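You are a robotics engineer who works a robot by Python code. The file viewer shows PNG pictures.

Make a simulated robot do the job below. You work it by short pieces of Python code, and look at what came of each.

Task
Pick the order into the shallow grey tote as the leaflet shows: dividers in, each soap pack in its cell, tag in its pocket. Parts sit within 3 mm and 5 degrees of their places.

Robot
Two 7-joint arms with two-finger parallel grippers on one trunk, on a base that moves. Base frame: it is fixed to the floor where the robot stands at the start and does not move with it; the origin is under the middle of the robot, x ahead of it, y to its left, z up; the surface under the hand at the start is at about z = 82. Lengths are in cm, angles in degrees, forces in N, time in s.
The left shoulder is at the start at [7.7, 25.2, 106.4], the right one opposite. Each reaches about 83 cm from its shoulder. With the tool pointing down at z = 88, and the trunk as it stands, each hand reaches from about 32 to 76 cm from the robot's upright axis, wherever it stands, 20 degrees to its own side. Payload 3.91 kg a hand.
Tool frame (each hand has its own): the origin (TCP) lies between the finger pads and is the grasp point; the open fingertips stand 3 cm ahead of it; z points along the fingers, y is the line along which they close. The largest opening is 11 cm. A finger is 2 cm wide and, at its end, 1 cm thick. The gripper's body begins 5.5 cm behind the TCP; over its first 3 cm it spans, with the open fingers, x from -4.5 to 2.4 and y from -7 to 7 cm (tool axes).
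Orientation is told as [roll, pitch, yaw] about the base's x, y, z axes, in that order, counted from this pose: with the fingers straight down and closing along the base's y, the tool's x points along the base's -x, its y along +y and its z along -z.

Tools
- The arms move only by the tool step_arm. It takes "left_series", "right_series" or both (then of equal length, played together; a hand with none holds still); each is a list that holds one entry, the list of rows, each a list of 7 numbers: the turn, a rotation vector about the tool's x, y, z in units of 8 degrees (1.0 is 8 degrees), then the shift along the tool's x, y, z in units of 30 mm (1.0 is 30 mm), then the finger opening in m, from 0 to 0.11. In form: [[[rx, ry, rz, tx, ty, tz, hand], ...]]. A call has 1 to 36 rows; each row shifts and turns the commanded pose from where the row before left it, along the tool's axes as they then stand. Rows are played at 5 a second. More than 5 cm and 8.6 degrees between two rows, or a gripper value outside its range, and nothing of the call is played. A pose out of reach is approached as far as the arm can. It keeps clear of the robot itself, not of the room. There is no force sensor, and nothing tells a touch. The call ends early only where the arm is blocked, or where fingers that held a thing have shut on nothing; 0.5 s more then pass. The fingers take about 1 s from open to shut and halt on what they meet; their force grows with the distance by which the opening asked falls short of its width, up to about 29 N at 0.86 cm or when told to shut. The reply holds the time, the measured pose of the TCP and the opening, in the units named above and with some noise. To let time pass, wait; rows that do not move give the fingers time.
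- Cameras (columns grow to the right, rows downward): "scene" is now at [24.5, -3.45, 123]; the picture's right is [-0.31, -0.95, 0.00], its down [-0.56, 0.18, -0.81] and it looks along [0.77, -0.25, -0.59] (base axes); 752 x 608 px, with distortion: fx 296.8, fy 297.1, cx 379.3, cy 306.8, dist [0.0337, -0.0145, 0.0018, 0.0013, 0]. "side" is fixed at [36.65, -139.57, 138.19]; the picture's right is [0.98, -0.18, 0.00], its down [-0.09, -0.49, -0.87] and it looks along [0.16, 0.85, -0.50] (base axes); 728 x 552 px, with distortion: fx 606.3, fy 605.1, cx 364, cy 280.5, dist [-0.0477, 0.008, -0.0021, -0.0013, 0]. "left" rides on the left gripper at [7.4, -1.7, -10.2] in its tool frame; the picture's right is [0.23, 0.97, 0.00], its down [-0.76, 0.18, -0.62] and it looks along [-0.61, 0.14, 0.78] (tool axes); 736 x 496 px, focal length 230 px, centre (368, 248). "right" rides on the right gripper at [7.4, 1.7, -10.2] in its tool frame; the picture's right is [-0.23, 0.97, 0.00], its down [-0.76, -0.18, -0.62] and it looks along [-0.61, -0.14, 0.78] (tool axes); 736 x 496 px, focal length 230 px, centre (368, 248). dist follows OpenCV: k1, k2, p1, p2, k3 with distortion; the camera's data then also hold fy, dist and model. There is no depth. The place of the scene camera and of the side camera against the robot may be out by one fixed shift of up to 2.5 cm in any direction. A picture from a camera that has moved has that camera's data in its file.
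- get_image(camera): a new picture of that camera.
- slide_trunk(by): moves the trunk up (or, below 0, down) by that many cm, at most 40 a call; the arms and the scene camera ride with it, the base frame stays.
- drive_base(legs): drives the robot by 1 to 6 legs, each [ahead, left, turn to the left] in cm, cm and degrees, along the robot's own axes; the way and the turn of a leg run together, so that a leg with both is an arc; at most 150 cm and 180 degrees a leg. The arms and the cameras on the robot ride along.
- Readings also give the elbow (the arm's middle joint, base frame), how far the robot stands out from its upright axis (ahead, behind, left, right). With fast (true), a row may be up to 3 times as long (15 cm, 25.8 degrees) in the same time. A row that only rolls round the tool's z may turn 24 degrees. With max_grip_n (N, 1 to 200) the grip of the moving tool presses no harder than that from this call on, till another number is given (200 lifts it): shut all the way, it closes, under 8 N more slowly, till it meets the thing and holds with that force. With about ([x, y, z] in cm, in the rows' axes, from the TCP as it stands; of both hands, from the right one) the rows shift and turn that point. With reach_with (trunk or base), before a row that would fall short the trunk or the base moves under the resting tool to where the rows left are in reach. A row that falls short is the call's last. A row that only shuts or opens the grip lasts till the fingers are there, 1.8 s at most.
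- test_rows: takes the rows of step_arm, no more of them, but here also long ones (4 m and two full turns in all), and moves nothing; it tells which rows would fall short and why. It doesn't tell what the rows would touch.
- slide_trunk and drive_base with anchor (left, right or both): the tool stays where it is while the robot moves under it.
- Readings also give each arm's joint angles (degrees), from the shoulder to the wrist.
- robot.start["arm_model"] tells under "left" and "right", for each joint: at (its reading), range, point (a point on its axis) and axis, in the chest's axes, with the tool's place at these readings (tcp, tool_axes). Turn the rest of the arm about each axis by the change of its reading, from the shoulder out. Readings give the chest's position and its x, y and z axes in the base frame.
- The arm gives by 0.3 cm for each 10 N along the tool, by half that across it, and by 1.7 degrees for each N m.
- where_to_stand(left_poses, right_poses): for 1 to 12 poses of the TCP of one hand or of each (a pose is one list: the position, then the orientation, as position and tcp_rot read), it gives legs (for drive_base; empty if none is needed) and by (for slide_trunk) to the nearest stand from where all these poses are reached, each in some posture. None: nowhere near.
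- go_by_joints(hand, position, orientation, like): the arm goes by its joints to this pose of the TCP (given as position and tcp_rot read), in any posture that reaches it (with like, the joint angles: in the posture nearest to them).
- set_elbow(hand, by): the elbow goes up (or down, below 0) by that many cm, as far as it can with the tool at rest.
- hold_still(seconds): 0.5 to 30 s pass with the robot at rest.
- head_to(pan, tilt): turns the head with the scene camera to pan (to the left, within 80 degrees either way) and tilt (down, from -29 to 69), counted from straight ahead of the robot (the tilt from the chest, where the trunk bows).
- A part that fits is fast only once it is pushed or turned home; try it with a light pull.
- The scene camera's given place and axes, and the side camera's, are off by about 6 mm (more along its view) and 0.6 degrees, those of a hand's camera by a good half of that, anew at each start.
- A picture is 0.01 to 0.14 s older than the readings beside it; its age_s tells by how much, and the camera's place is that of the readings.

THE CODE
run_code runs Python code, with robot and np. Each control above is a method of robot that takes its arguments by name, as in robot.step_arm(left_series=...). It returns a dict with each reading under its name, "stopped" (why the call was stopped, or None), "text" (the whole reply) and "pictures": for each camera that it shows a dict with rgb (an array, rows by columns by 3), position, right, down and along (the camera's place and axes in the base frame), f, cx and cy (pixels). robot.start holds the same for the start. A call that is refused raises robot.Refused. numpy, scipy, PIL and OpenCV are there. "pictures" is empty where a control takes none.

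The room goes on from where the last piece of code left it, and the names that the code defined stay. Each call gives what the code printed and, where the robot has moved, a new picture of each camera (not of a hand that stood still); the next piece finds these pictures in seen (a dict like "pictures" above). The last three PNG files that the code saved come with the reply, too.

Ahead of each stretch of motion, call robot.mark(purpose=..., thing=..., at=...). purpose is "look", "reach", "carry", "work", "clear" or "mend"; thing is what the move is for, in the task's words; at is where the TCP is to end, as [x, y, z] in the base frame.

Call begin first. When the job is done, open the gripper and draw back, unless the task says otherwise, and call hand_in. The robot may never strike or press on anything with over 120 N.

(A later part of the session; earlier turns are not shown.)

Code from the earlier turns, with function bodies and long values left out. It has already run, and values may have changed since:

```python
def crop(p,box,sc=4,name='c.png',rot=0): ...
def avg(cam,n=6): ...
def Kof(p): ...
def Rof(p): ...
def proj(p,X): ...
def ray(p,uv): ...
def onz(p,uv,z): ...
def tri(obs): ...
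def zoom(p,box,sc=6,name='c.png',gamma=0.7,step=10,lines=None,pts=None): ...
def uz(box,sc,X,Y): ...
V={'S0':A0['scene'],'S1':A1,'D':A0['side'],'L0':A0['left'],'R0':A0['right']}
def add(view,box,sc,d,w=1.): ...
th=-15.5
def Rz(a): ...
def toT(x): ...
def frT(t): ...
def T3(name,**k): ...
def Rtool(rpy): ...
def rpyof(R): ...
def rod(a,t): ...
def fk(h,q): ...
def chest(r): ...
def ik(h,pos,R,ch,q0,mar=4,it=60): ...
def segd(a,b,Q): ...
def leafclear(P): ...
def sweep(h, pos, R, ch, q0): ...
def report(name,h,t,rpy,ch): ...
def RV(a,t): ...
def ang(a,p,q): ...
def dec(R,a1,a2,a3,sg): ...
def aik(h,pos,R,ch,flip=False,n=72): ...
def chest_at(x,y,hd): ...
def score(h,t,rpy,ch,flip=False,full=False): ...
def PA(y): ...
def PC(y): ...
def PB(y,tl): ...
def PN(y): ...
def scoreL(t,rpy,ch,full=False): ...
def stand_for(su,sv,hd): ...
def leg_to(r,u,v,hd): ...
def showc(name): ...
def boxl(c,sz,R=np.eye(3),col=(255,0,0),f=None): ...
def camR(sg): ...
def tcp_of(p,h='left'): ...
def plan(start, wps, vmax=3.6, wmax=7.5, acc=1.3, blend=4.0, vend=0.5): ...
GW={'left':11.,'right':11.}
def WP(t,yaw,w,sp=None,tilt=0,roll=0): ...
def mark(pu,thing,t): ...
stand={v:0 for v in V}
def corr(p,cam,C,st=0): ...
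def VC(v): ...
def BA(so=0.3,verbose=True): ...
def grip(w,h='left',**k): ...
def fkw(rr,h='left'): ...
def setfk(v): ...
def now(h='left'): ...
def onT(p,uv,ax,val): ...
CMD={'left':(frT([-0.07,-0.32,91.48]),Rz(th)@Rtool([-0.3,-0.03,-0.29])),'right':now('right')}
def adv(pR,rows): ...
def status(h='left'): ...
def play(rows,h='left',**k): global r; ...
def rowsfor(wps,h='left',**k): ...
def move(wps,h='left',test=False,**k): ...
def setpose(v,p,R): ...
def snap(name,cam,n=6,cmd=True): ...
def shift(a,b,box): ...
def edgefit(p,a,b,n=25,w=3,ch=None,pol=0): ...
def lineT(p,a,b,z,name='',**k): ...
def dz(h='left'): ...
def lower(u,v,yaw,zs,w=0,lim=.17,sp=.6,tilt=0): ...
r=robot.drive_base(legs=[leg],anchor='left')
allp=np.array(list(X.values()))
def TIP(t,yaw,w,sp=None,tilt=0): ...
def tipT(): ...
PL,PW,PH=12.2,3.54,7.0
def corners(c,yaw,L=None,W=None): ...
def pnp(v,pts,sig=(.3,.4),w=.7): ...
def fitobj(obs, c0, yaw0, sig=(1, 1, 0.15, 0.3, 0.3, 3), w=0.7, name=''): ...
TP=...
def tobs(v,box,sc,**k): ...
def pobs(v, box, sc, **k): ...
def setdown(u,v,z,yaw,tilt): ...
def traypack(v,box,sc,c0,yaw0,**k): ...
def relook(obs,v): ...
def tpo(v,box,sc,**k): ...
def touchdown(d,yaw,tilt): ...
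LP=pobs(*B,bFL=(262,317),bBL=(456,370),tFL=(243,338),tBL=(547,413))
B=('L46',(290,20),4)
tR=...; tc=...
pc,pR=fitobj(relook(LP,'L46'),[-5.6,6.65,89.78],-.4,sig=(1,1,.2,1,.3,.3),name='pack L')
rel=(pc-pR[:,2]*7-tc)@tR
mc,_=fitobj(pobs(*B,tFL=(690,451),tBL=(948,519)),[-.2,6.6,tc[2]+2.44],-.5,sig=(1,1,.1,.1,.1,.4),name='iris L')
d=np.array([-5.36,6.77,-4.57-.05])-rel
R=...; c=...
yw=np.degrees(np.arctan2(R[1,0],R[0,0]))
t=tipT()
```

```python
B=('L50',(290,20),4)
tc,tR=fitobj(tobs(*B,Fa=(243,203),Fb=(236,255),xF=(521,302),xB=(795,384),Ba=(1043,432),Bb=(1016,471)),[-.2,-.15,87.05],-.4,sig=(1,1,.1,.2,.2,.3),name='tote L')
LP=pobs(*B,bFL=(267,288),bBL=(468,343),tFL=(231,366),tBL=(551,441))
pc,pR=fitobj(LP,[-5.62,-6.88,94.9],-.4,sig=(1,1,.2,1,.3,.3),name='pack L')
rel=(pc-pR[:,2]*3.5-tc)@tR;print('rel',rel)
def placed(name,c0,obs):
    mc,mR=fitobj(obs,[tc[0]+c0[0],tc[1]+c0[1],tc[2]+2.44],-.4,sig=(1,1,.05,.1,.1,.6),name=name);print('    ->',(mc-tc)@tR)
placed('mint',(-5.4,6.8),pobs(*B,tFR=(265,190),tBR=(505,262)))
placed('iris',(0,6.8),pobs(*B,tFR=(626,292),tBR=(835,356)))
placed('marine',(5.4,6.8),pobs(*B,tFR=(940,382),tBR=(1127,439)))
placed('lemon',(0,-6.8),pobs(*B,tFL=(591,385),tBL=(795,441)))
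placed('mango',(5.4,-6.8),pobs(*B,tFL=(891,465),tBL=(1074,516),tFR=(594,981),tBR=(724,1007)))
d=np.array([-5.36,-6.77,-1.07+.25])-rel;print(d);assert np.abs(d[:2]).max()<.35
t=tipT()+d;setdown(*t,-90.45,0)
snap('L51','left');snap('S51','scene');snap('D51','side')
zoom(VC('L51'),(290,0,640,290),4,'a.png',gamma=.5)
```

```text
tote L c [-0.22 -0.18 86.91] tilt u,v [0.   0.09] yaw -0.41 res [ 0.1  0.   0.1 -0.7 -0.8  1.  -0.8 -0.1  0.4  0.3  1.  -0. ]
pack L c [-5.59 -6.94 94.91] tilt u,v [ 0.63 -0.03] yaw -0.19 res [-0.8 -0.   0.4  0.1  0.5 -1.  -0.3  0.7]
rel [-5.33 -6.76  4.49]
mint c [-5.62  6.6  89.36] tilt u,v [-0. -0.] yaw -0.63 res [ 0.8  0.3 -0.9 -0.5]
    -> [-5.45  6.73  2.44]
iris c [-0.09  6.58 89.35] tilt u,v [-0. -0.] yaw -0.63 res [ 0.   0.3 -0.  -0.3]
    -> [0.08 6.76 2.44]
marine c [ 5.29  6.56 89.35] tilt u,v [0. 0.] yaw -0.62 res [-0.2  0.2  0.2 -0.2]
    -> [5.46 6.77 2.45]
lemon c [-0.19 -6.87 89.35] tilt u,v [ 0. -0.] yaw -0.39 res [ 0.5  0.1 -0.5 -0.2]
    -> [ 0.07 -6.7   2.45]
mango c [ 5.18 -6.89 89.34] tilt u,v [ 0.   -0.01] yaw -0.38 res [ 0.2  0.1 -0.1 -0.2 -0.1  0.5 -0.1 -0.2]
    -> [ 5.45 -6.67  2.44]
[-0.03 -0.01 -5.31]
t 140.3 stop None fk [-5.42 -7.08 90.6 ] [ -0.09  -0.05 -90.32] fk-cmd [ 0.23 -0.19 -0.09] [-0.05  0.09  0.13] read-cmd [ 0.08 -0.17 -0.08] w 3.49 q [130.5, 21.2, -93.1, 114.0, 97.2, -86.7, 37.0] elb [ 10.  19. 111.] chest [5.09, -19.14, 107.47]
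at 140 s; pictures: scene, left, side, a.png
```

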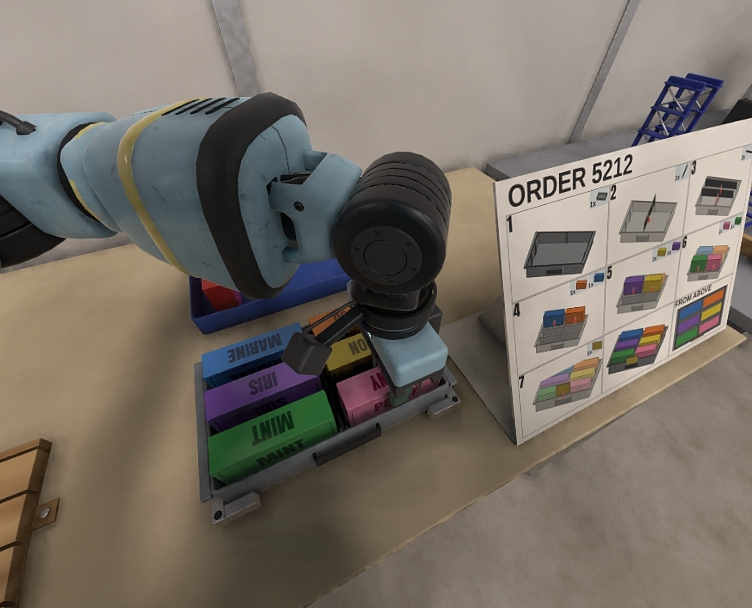

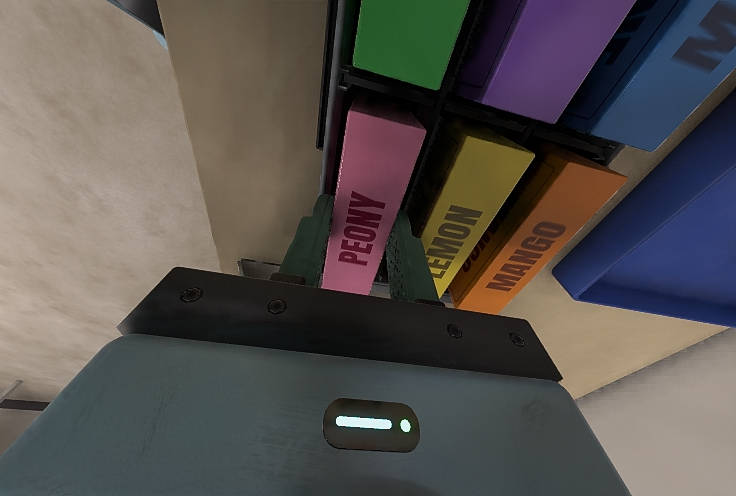

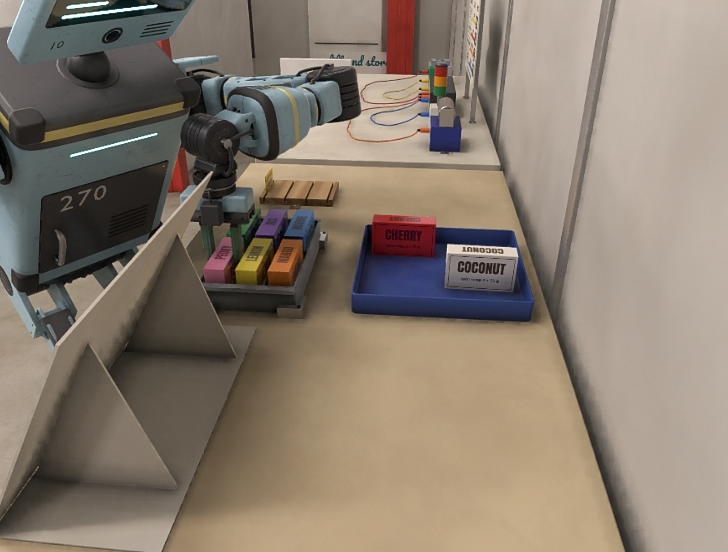

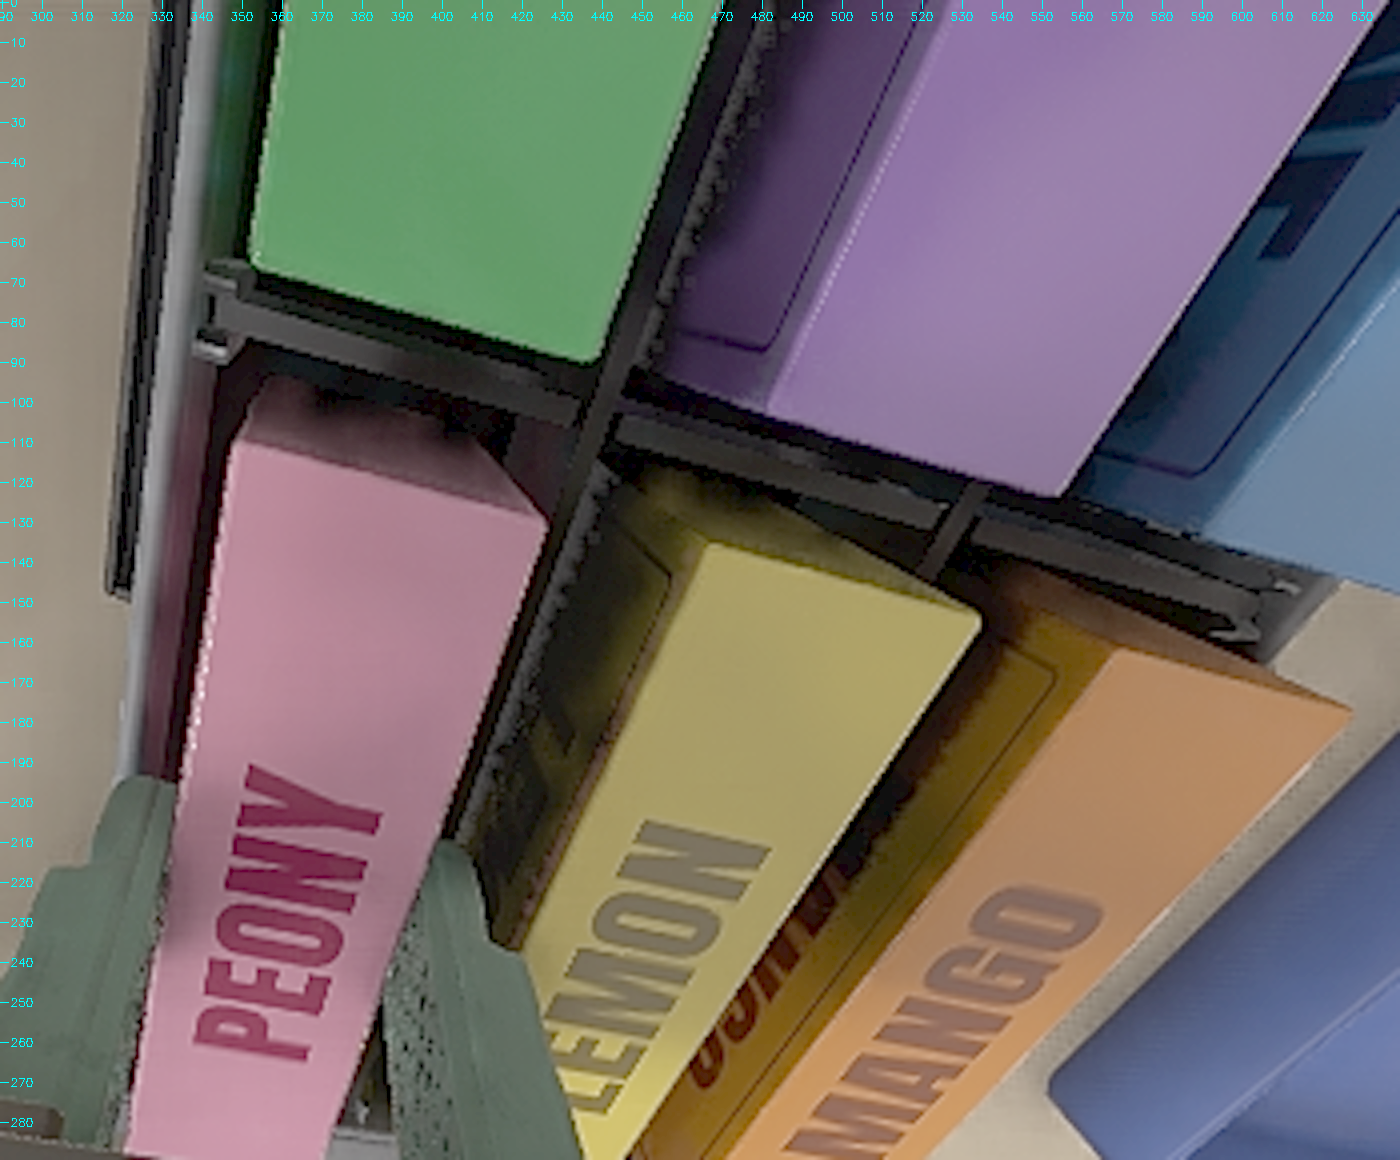

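```python
B=('L51',(290,0),4)
tc,tR=fitobj(tobs(*B,Fa=(221,284),Fb=(211,351),xF=(598,420),xB=(958,524),Ba=(1280,586),Bb=(1243,635),sF=(215,310)),[-.2,-.15,87.05],-.4,sig=(1,1,.15,.2,.2,.3),name='tote L')
pc,pR=fitobj(relook(LP,'L51'),[-5.62,-6.88,89.6],-.4,sig=(1,1,.2,1,.3,.3),name='pack L')
rel=(pc-pR[:,2]*7-tc)@tR;print('rel',rel,(pc-tc)@tR)
placed('mint',(-5.4,6.8),pobs(*B,tFR=(247,265),tBR=(597,366)))
placed('lemon',(0,-6.8),pobs(*B,tFL=(708,539),tBL=(985,613)))
p=VC('L51')
for n,q,z in[('wall outer',(190,10),tc[2]-.1),('wall outer',(131,600),tc[2]-.1),('pocket outer',(151,10),85.7),('pocket outer',(106,590),85.7),('slot',(166,10),85.7),('slot',(178,10),85.7)]: print(n,(onT(p,uz((290,0),4,*q),2,z)-tc)@tR)
zoom(VC('L8'),(280,0,520,110),6,'a.png',gamma=.4)
zoom(VC('L4'),(300,0,480,100),8,'b.png',gamma=.4)
zoom(VC('S48'),(300,410,395,480),13,'c.png',gamma=.5)
```

```text
tote L c [-0.2  -0.06 86.94] tilt u,v [0.01 0.12] yaw -0.48 res [ 0.3 -0.5  0.6 -0.4 -0.9  0.3 -1.  -0.3  0.9  0.4  0.2 -0.1 -0.4  0.9]
pack L c [-5.63 -6.95 89.6 ] tilt u,v [ 0.63 -0.03] yaw -0.19 res [-0.8 -0.   0.4  0.1  0.4 -1.  -0.3  0.7]
rel [-5.35 -6.86 -4.35] [-5.37 -6.93  2.65]
mint c [-5.63  6.72 89.41] tilt u,v [-0.01 -0.  ] yaw -0.50 res [ 1.2  0.2 -1.5 -0.3]
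    -> [-5.49  6.73  2.46]
lemon c [-0.19 -6.76 89.4 ] tilt u,v [ 0.01 -0.01] yaw -0.35 res [ 0.6  0.2 -0.6 -0.3]
    -> [ 0.07 -6.7   2.46]
wall outer [-8.41  2.5  -0.12]
wall outer [-8.39 -3.57 -0.12]
pocket outer [-8.98  2.53 -1.26]
pocket outer [-8.92 -3.87 -1.26]
slot [-8.81  2.57 -1.26]
slot [-8.68  2.6  -1.26]
at 140 s; pictures: a.png, b.png, c.png
```

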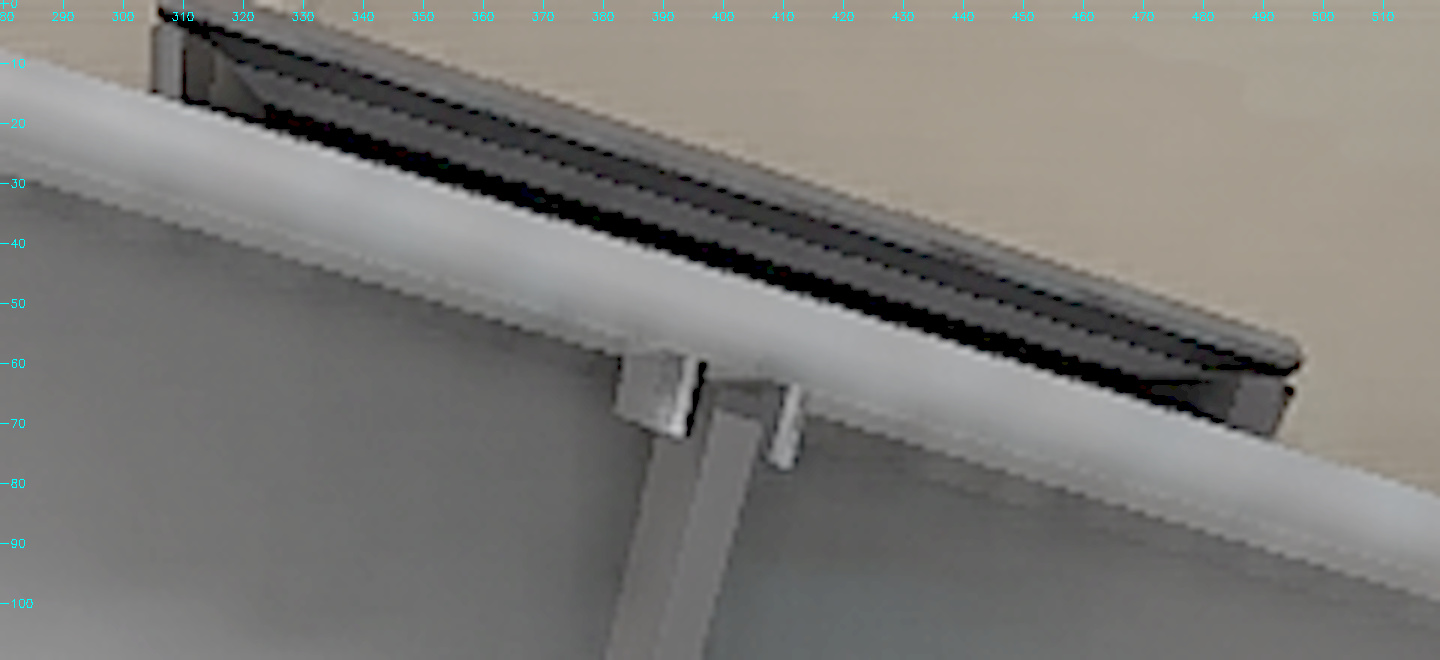

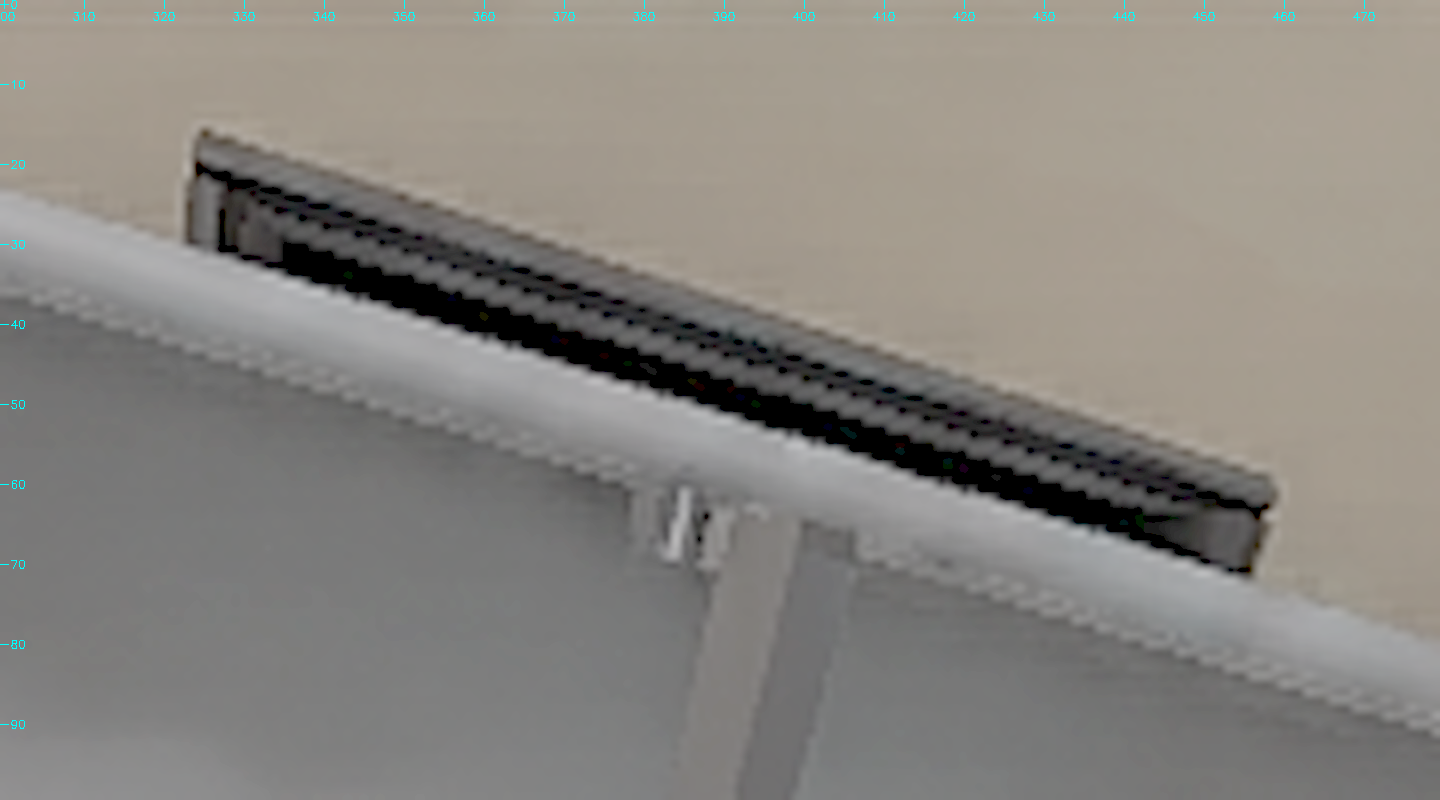

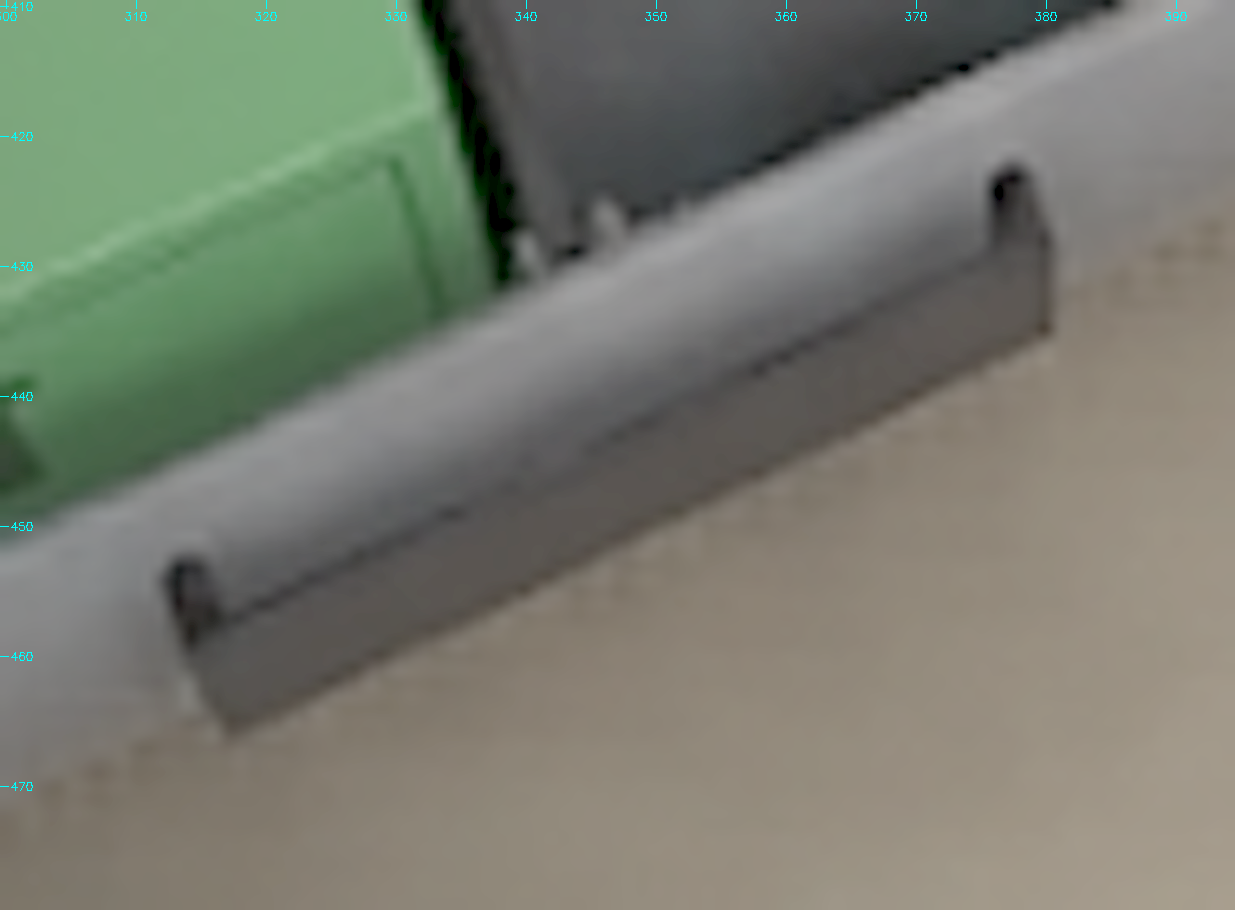

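```python
print(tipT(), GW)
print(r['text'])
```

```text
[-5.65 -6.89 87.69] {'left': 0.0, 'right': 11.0}
time_s: 140.3
left_position: [30.13, -43.88, 90.61]
left_tcp_rot: [-0.1, -0.1, -105.8]
left_width: 3.49
left_joint angles: [130.5, 21.2, -93.1, 114.0, 97.2, -86.7, 37.0]
left_elbow: [52.64, -22.78, 111.06]
right_position: [-10.99, -67.81, 113.28]
right_tcp_rot: [-0.1, -0.1, -50.5]
right_width: 10.99
right_joint angles: [47.9, 118.6, 12.2, 112.4, 127.8, -103.7, 26.2]
right_elbow: [-36.56, -53.53, 123.34]
left joints allow a turn about the tool's z of: [210.0, -150.0]
trunk travel left (down, up): [-32.8, 18.7]
robot x, y, heading: [0.94, -14.82, -50.2]
stands out: [47.4, 31.1, 40.1, 62.0]
chest position: [5.09, -19.14, 107.47]
chest axes: [[0.5396, -0.6532, -0.5312], [0.771, 0.6369, 0.0], [0.3384, -0.4095, 0.8472]]
head pan, tilt: [10.1, 48.0]
at 140 s; pictures: none, as the robot has not moved
```

```python
touchdown(np.array([0,+0.13,-0.26]),-90.45,0)
print(dz())
mark('clear','PEONY soap pack',[-5.65,-6.76,97])
play([[0,0,0,0,0,0,.043]])
ch=chest(r)
for t in ([-5.65,-6.76,97],[-6,0,98],[-6,5,98],[-4,10,98],[-2,12,99],[0,15,99],[-8,10,98]):
    print(t,scoreL(t,[0,0,th-90],ch,True))
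```

```text
t 141.2 stop None fk [-5.41 -6.88 90.54] [ -0.17   0.   -90.22] fk-cmd [ 0.24 -0.13  0.12] [0.   0.17 0.23] read-cmd [ 0.26 -0.12  0.3 ] w 3.49 q [130.4, 21.5, -93.1, 114.3, 97.2, -86.7, 37.1] elb [ 11.  19. 111.] chest [5.07, -19.12, 107.47]
0.11621795668943946
t 141.8 stop None fk [-5.4  -6.9  90.36] [ -0.22   0.02 -90.22] fk-cmd [ 0.25 -0.15 -0.06] [0.02 0.22 0.23] read-cmd [ 0.05 -0.1   0.07] w 4.32 q [130.2, 21.5, -93.2, 114.3, 97.0, -86.6, 37.1] elb [ 11.  19. 111.] chest [5.08, -19.14, 107.47]
[-5.65, -6.76, 97] (np.float64(26.0), array([139.,  21., -91., 113., 107., -89.,  36.]), array([ 10.,  20., 116.]))
[-6, 0, 98] (np.float64(19.0), array([136.,  31., -83., 125., 108., -94.,  41.]), array([ 12.,  25., 114.]))
[-6, 5, 98] (np.float64(10.0), array([ 129.,   38.,  -75.,  134.,  108., -100.,   43.]), array([ 13.,  29., 111.]))
[-4, 10, 98] (np.float64(4.0), array([ 124.,   48.,  -67.,  140.,  110., -104.,   39.]), array([ 12.,  35., 108.]))
[-2, 12, 99] (np.float64(5.0), array([ 120.,   52.,  -61.,  139.,  111., -109.,   35.]), array([ 12.,  37., 107.]))
[0, 15, 99] (np.float64(4.0), array([ 120.,   61.,  -60.,  140.,  111., -109.,   27.]), array([ 11.,  42., 107.]))
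[-8, 10, 98] (np.float64(0.0), array([ 128.,   43.,  -69.,  144.,  113., -101.,   49.]), array([ 13.,  32., 110.]))
at 142 s; pictures: scene, left, side
```

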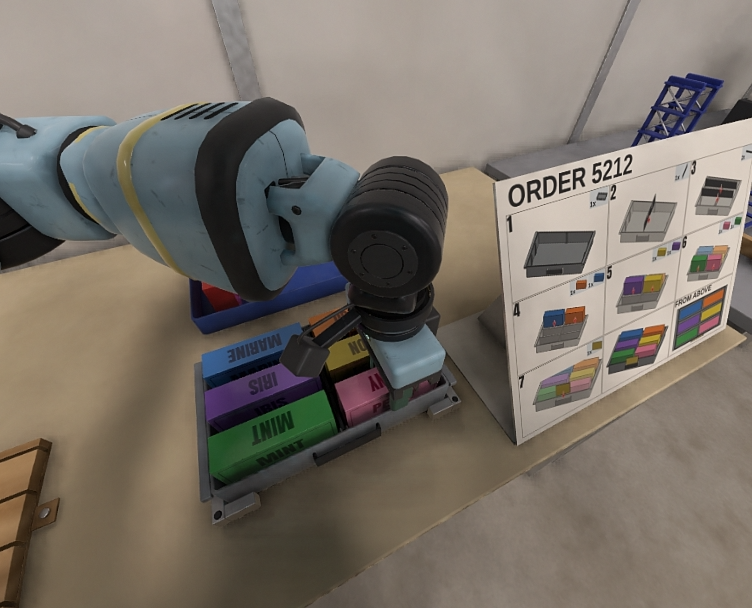

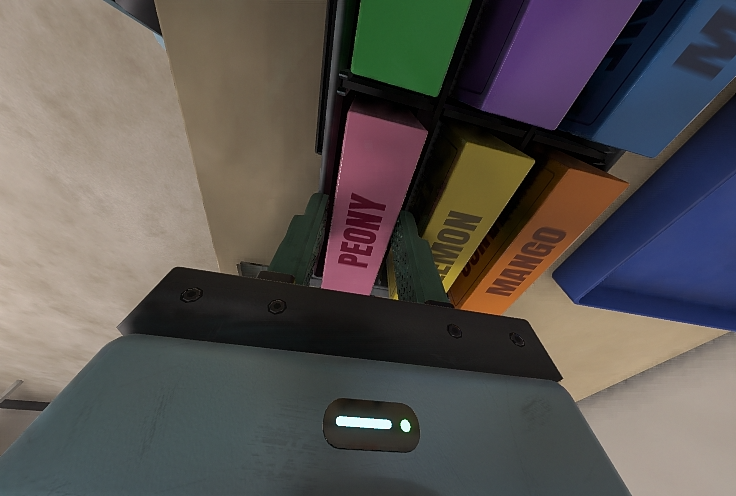

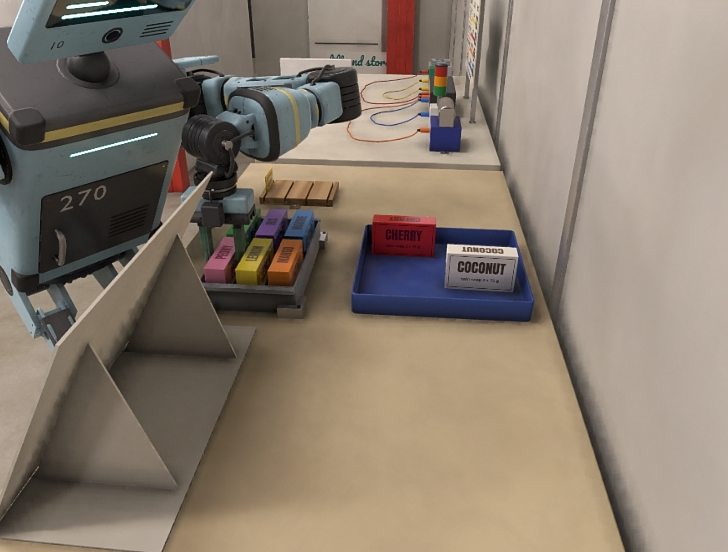

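```python
snap('L52','left')
t=toT(CMD['left'][0]);print(t)
move([WP([t[0],t[1],t[2]+2.5],-90.45,4.3,1.2),WP([t[0],t[1],97.5],-90.45,4.3)])
snap('L53','left');snap('S53','scene');snap('D53','side')
```

```text
[-5.65 -6.76 90.43]
t 143.2 stop None fk [-5.54 -6.82 97.6 ] [ -0.17  -0.09 -90.26] fk-cmd [ 0.11 -0.06  0.1 ] [-0.09  0.17  0.19] read-cmd [ 0.16 -0.12 -0.01] w 4.32 q [137.0, 21.5, -87.8, 111.9, 105.8, -91.7, 35.6] elb [ 10.  20. 115.] chest [4.98, -19.11, 107.51]
at 143 s; pictures: scene, left, side
```

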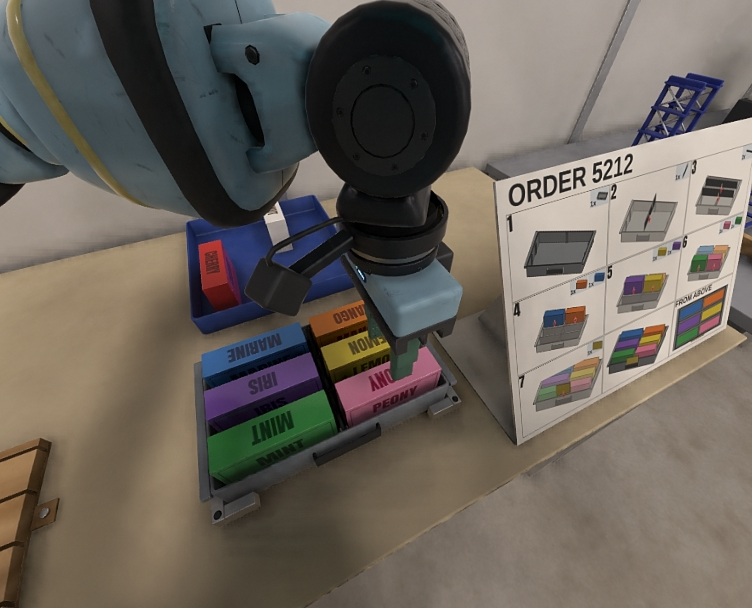

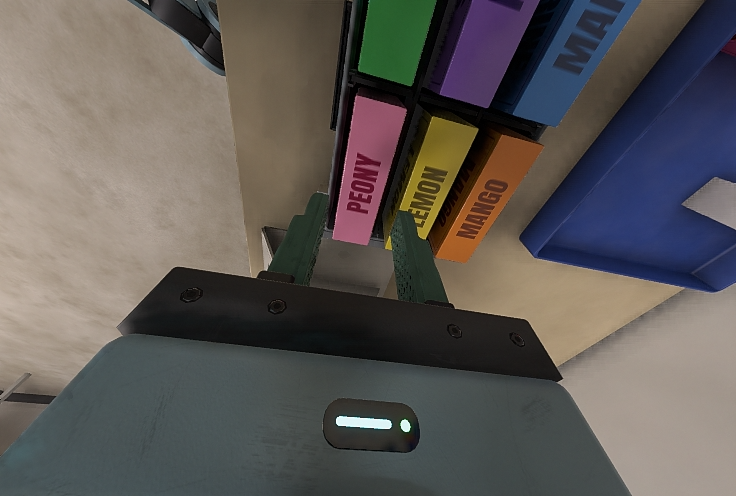

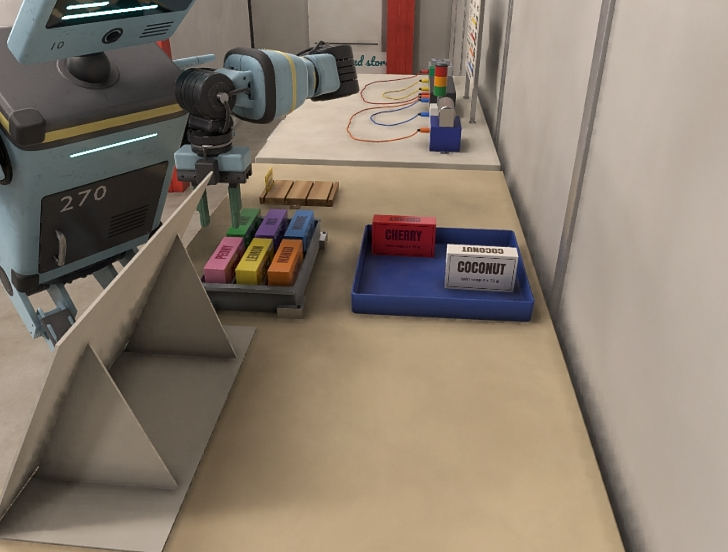

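```python
print(TP)
b1=(310,50,560,280)
zoom(VC('L53'),b1,5,'a.png',gamma=.55)
b2=(300,405,400,480)
zoom(VC('S53'),b2,12,'b.png',gamma=.5)
zoom(VC('S53'),(505,270,740,430),6,'c.png',gamma=.9,step=0)
```

```text
{'inFL': (-7.95, 13.42, 0), 'inBL': (7.95, 13.42, 0), 'inFR': (-7.95, -13.42, 0), 'inBR': (7.95, -13.42, 0), 'xF': (-2.7, 0, -0.3), 'xB': (2.7, 0, -0.3), 'sF': (-7.77, 0, -0.3), 'sB': (7.77, 0, -0.3), 'L1a': (-3.04, 13.15, -0.08), 'L1b': (-2.36, 13.15, -0.08), 'L2a': (2.36, 13.15, -0.08), 'L2b': (3.04, 13.15, -0.08), 'R1a': (-3.04, -13.15, -0.08), 'R1b': (-2.36, -13.15, -0.08), 'R2a': (2.36, -13.15, -0.08), 'R2b': (3.04, -13.15, -0.08), 'fFL': (-8.25, 14.68, 0), 'fBL': (8.25, 14.68, 0), 'fFR': (-8.25, -14.68, 0), 'fBR': (8.25, -14.68, 0), 'flFR': (-7.9, -13.37, -4.58), 'R1': (-2.7, -13.2, -0.3), 'R2': (2.7, -13.2, -0.3), 'L1': (-2.7, 13.2, -0.3), 'L2': (2.7, 13.2, -0.3), 'Fa': (-7.7, 0.34, -0.08), 'Fb': (-7.7, -0.34, -0.08), 'Ba': (7.7, 0.34, -0.08), 'Bb': (7.7, -0.34, -0.08)}
at 143 s; pictures: a.png, b.png, c.png
```

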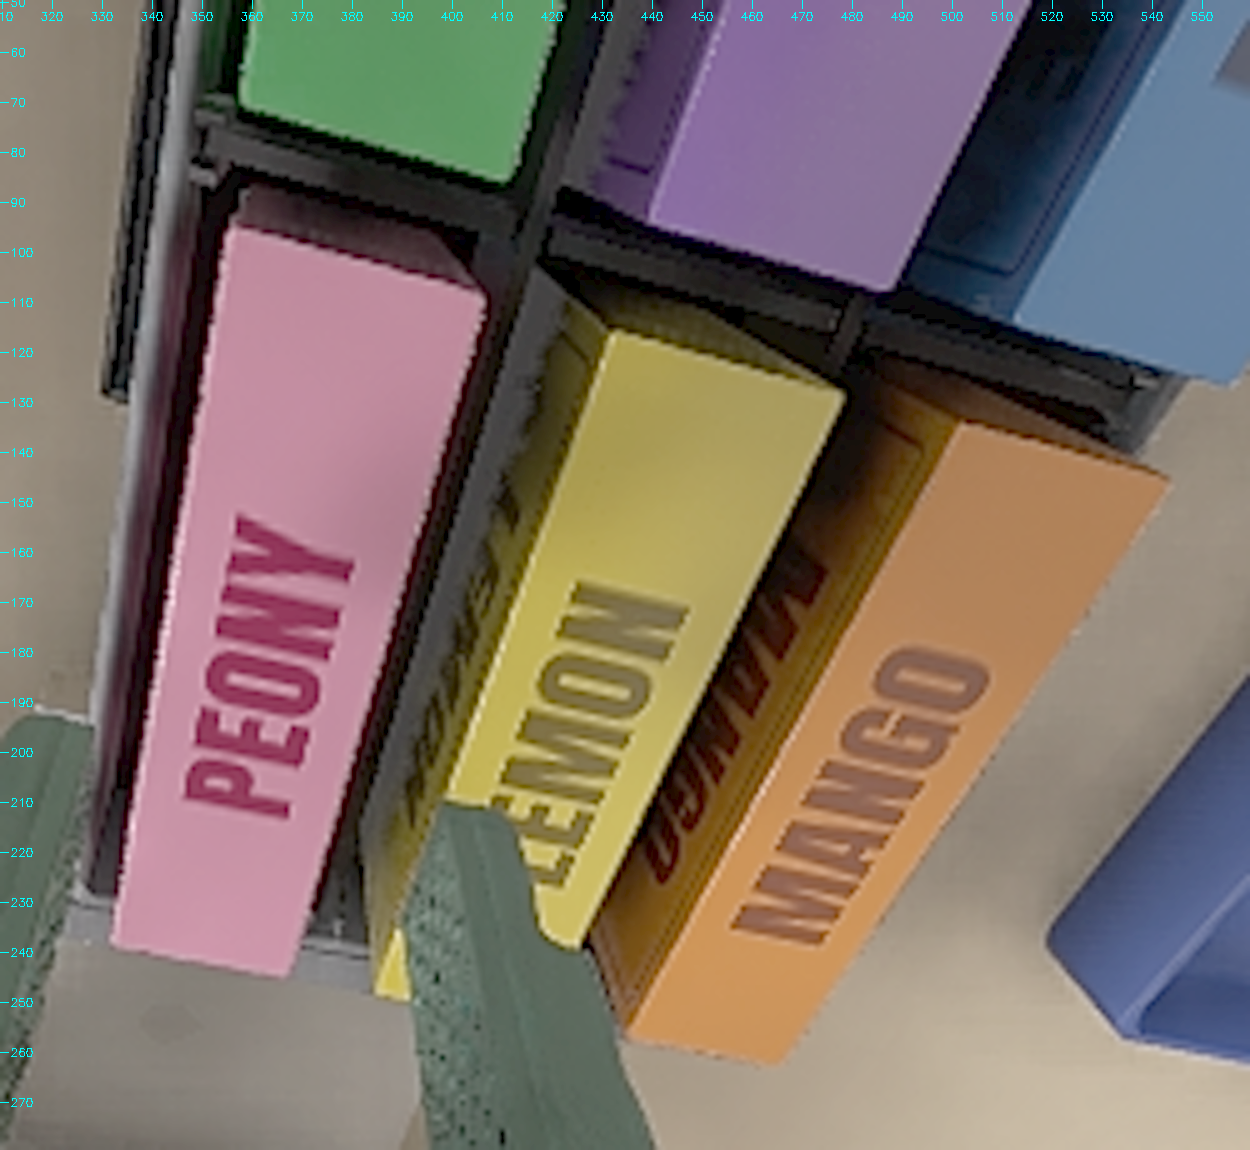

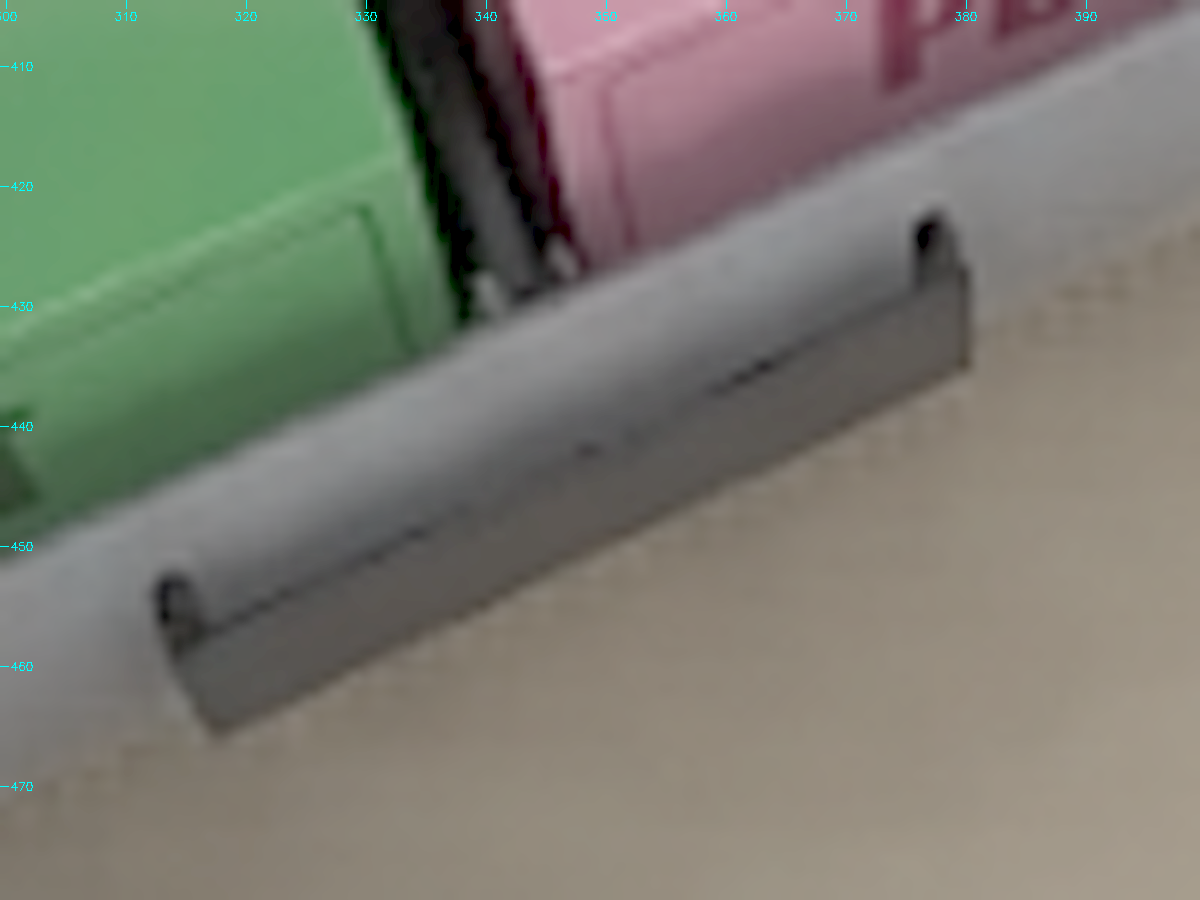

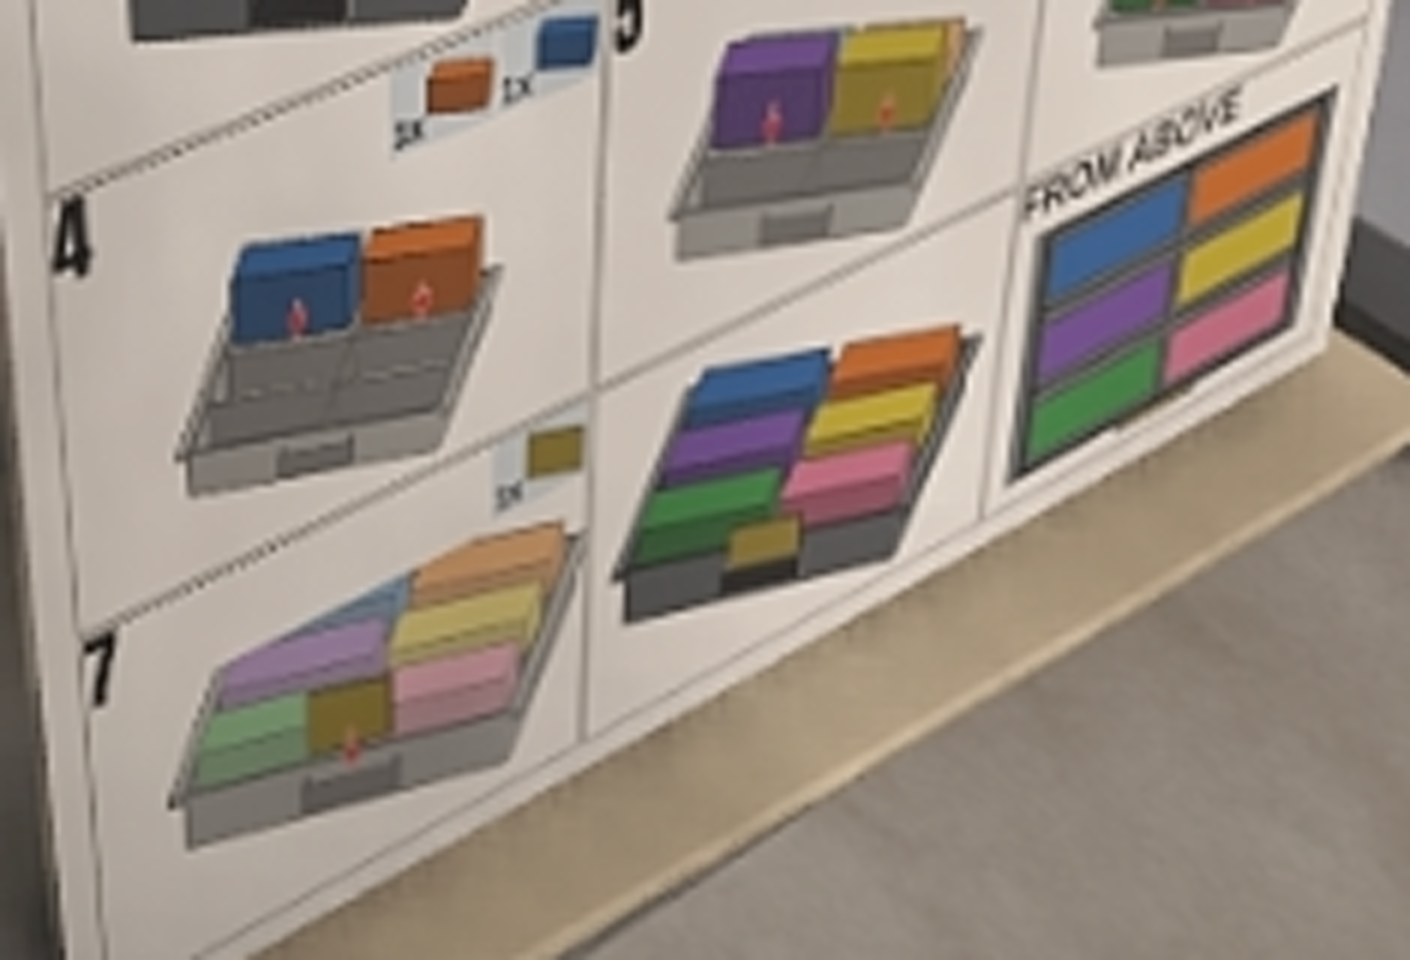

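```python
o=tobs('L53',b1,5,Fa=(212,122),Fb=(203,177),inFR=(85,893),xF=(530,232),xB=(850,312),Ba=(1150,382))
tc,tR=fitobj(o,[-.2,-.2,87.04],-.35,sig=(1,1,.05,.1,.1,.3),name='tote')
placed('peony',(-5.4,-6.77),pobs('L53',b1,5,tFL=(229,225),tBL=(488,294),tFR=(110,945),tBR=(291,977)))
placed('lemon',(0,-6.77),pobs('L53',b1,5,tFL=(611,329),tBL=(846,393),tFR=(375,996)))
placed('mango',(5.4,-6.77),pobs('L53',b1,5,tFL=(962,421),tBL=(1171,478),tFR=(624,1036),tBR=(779,1064)))
placed('mint',(-5.4,6.77),pobs('L53',b1,5,tFR=(238,106),tBR=(512,185)))
placed('iris',(0,6.77),pobs('L53',b1,5,tFR=(646,222),tBR=(889,293)))
placed('marine',(5.4,6.77),pobs('L53',b1,5,tFR=(1012,320),tBR=(1235,386)))
print(PW,PL,PH)
leg=leg_to(r,-51,11,-21);print(leg)
print([ (k,V[k]['r']['robot x, y, heading'],V[k]['r']['left_joint angles'],toT(V[k]['r']['left_position']).round(1)) for k in V if 'r' in V[k] and k.startswith('L') and int(''.join(c for c in k if c.isdigit()))<22])
```

```text
tote c [-0.22 -0.21 87.01] tilt u,v [ 0.01 -0.  ] yaw -0.16 res [-0.3 -0.8 -0.1 -0.5  0.1  0.5  0.   0.6  0.4  2.4 -0.  -0.2]
peony c [-5.59 -6.89 89.44] tilt u,v [ 0.01 -0.  ] yaw -0.33 res [ 0.4 -0.2 -0.4 -0.1  0.4  0.4 -0.7  0.3]
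    -> [-5.36 -6.7   2.43]
lemon c [-0.22 -6.95 89.45] tilt u,v [ 0. -0.] yaw -0.39 res [ 0.3  0.1 -0.3 -0.1  0.  -0.1]
    -> [ 0.02 -6.74  2.45]
mango c [ 5.16 -6.93 89.42] tilt u,v [0.01 0.  ] yaw -0.36 res [-0.3 -0.2  0.5 -0.1 -0.1  0.4 -0.1  0.5]
    -> [ 5.39 -6.71  2.41]
mint c [-5.62  6.54 89.46] tilt u,v [-0. -0.] yaw -0.45 res [ 0.6  0.1 -0.6 -0.2]
    -> [-5.42  6.73  2.45]
iris c [-0.17  6.51 89.45] tilt u,v [-0. -0.] yaw -0.45 res [ 0.   0.1 -0.1 -0.1]
    -> [0.02 6.72 2.44]
marine c [ 5.21  6.55 89.45] tilt u,v [-0. -0.] yaw -0.45 res [ 0.2  0.2 -0.2 -0.2]
    -> [5.41 6.77 2.44]
3.54 12.2 7.0
[-8.308471916127775, -5.350131648142131, 29.200000000000003]
[('L0', [-0.28, -0.09, -0.0], [147.9, 2.3, -69.6, 76.1, 112.2, -115.2, 83.6], array([ -4. ,  35.7, 116.9])), ('L1', [-8.79, -14.5, -20.8], [147.9, 2.3, -69.6, 76.1, 112.2, -115.2, 83.6], array([ -8.2,   4. , 117. ])), ('L2', [-8.79, -14.5, -20.8], [125.8, 65.5, -86.3, 117.6, 94.8, -95.4, -32.2], array([-2.9, 38.5, 91.8])), ('L3', [-8.8, -14.5, -20.8], [120.8, 66.1, -88.1, 118.7, 90.0, -90.8, -31.6], array([-3. , 38.6, 87.6])), ('L4', [-8.79, -14.5, -20.8], [131.3, 0.0, -92.9, 75.0, 99.6, -89.9, 80.3], array([-0.1, -0.2, 92.9])), ('L5', [-8.79, -14.5, -20.8], [129.8, 0.4, -93.4, 75.6, 98.3, -88.4, 80.0], array([-0. , -0.3, 91.3])), ('L6', [-8.79, -14.5, -20.8], [126.7, 0.0, -96.5, 75.4, 96.0, -85.1, 80.1], array([ 0. , -0.1, 87.6])), ('L7', [-8.79, -14.5, -20.8], [126.8, 0.0, -96.3, 75.5, 96.1, -85.4, 80.1], array([-0. , -0.3, 87.7])), ('L8', [-8.79, -14.5, -20.8], [126.9, 0.0, -96.1, 75.5, 96.2, -85.6, 80.1], array([ 0. , -0.2, 87.9])), ('L9', [-8.79, -14.49, -20.8], [126.4, -0.1, -96.2, 75.3, 95.7, -85.4, 80.1], array([-0. , -0.2, 87.7])), ('L10', [-8.79, -14.5, -20.8], [126.6, 0.0, -95.9, 75.5, 95.8, -85.8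, 80.2], array([-0. , -0.1, 87.8])), ('L11', [-8.79, -14.5, -20.8], [126.2, 0.0, -96.1, 75.6, 95.4, -85.4, 80.3], array([-0.1, -0.2, 87.3])), ('L12', [-8.79, -14.5, -20.8], [127.3, 57.9, -90.1, 107.3, 93.7, -93.1, -34.8], array([ 2. , 36.8, 91.2])), ('L13', [-8.79, -14.5, -20.8], [123.5, 58.3, -91.2, 108.0, 90.5, -89.6, -34.5], array([ 1.7, 36.7, 87.7])), ('L14', [-8.79, -14.5, -20.8], [129.3, -5.3, -90.6, 63.0, 96.7, -92.2, -16.3], array([ 2.7, -2.2, 93. ])), ('L15', [-8.79, -14.5, -20.9], [124.1, -5.1, -92.7, 64.2, 92.6, -88.4, -15.6], array([ 2.5, -2.3, 87.9])), ('L16', [-8.79, -14.5, -20.8], [128.3, 52.1, -92.1, 95.1, 93.5, -92.5, -41.2], array([ 6.9, 36.7, 91.1])), ('L17', [-8.79, -14.5, -20.8], [130.1, -2.4, -90.7, 77.2, 97.8, -90.8, -5.1], array([-2.7, -2.3, 92.9])), ('L18', [-8.8, -14.5, -20.8], [126.3, -2.3, -94.7, 77.9, 94.9, -86.5, -4.8], array([-2.9, -2.1, 87.8])), ('L19', [-8.79, -14.5, -20.8], [137.1, 2.9, -94.2, 66.2, 91.0, -87.7, 68.5], array([10.,  4., 99.])), ('L20', [0.94, -14.83, -50.2], [145.3, 45.0, -97.8, 118.0, 93.9, -94.5, 105.8], array([10. ,  3.6, 98.8])), ('L21', [0.94, -14.83, -50.2], [132.9, 39.5, -100.2, 68.7, 85.3, -83.3, 63.8], array([33.8,  3.6, 93.2]))]
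at 143 s; pictures: none, as the robot has not moved
```

```python
mark('reach','tag',[-8.13,38.68,89.6])
r=robot.drive_base(legs=[leg]);print(r['text'])
CMD['left']=now()
print(toT(CMD['left'][0]));status('left')
print(stand)
snap('S54','scene');snap('L54','left');snap('D54','side')
ch=chest(r)
for t in ([-9,20,97],[-8.5,30,97],[-8.13,38.68,94],[-8.13,38.68,89.6],[-8.8,-.2,95],[-8.8,-.2,91]):
    print(t,scoreL(t,[0,0,th-90],ch,True))
```

```text
time_s: 144.9
left_position: [30.75, -25.38, 97.57]
left_tcp_rot: [-0.1, -0.1, -76.7]
left_width: 4.32
left_joint angles: [136.9, 21.4, -87.8, 111.8, 105.7, -91.6, 35.6]
left_elbow: [39.58, 4.45, 114.48]
right_position: [6.53, -66.35, 113.28]
right_tcp_rot: [0.0, 0.0, -21.4]
right_width: 10.99
right_joint angles: [47.9, 118.7, 12.3, 112.3, 127.9, -103.8, 26.2]
right_elbow: [-22.8, -66.52, 123.14]
trunk travel left (down, up): [-32.7, 18.7]
robot x, y, heading: [-8.6, -13.91, -21.2]
stands out: [47.1, 31.2, 40.1, 62.0]
chest position: [-3.29, -16.12, 107.44]
chest axes: [[0.7893, -0.3084, -0.5309], [0.3643, 0.9313, 0.0006], [0.4943, -0.1938, 0.8474]]
head pan, tilt: [10.1, 48.0]
[-9.95 10.9  97.52]
t 144.9 stop None fk [-9.95 10.9  97.52] [ -0.17  -0.17 -61.19] fk-cmd [0. 0. 0.] [ 0.  0. -0.] read-cmd [0.03 0.03 0.05] w 4.32 q [136.9, 21.4, -87.8, 111.8, 105.7, -91.6, 35.6] elb [ -9.  42. 114.] chest [-3.29, -16.12, 107.44]
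{'S0': 0, 'S1': 0, 'D': 0, 'L0': 0, 'R0': 0, 'L1': 1, 'R1': 1, 'S2': 1, 'L2': 1, 'S3': 1, 'D3': 0}
[-9, 20, 97] (np.float64(23.0), array([143.,  37., -95., 121., 108., -88.,  -2.]), array([-13.,  51., 116.]))
[-8.5, 30, 97] (np.float64(18.0), array([140.,  55., -92., 126., 106., -94., -13.]), array([-18.,  59., 113.]))
[-8.13, 38.68, 94] (np.float64(15.0), array([ 145.,   71., -102.,  128.,  101.,  -92.,  -27.]), array([-25.,  65., 111.]))
[-8.13, 38.68, 89.6] (np.float64(15.0), array([ 147.,   70., -114.,  129.,   96.,  -85.,  -27.]), array([-25.,  65., 111.]))
[-8.8, -0.2, 95] (np.float64(25.0), array([137.,   2., -93.,  92., 105., -87.,   5.]), array([ -9.,  31., 115.]))
[-8.8, -0.2, 91] (np.float64(25.0), array([131.,   2., -93.,  93.,  98., -87.,   7.]), array([ -8.,  31., 111.]))
at 145 s; pictures: scene, right, left, side
```

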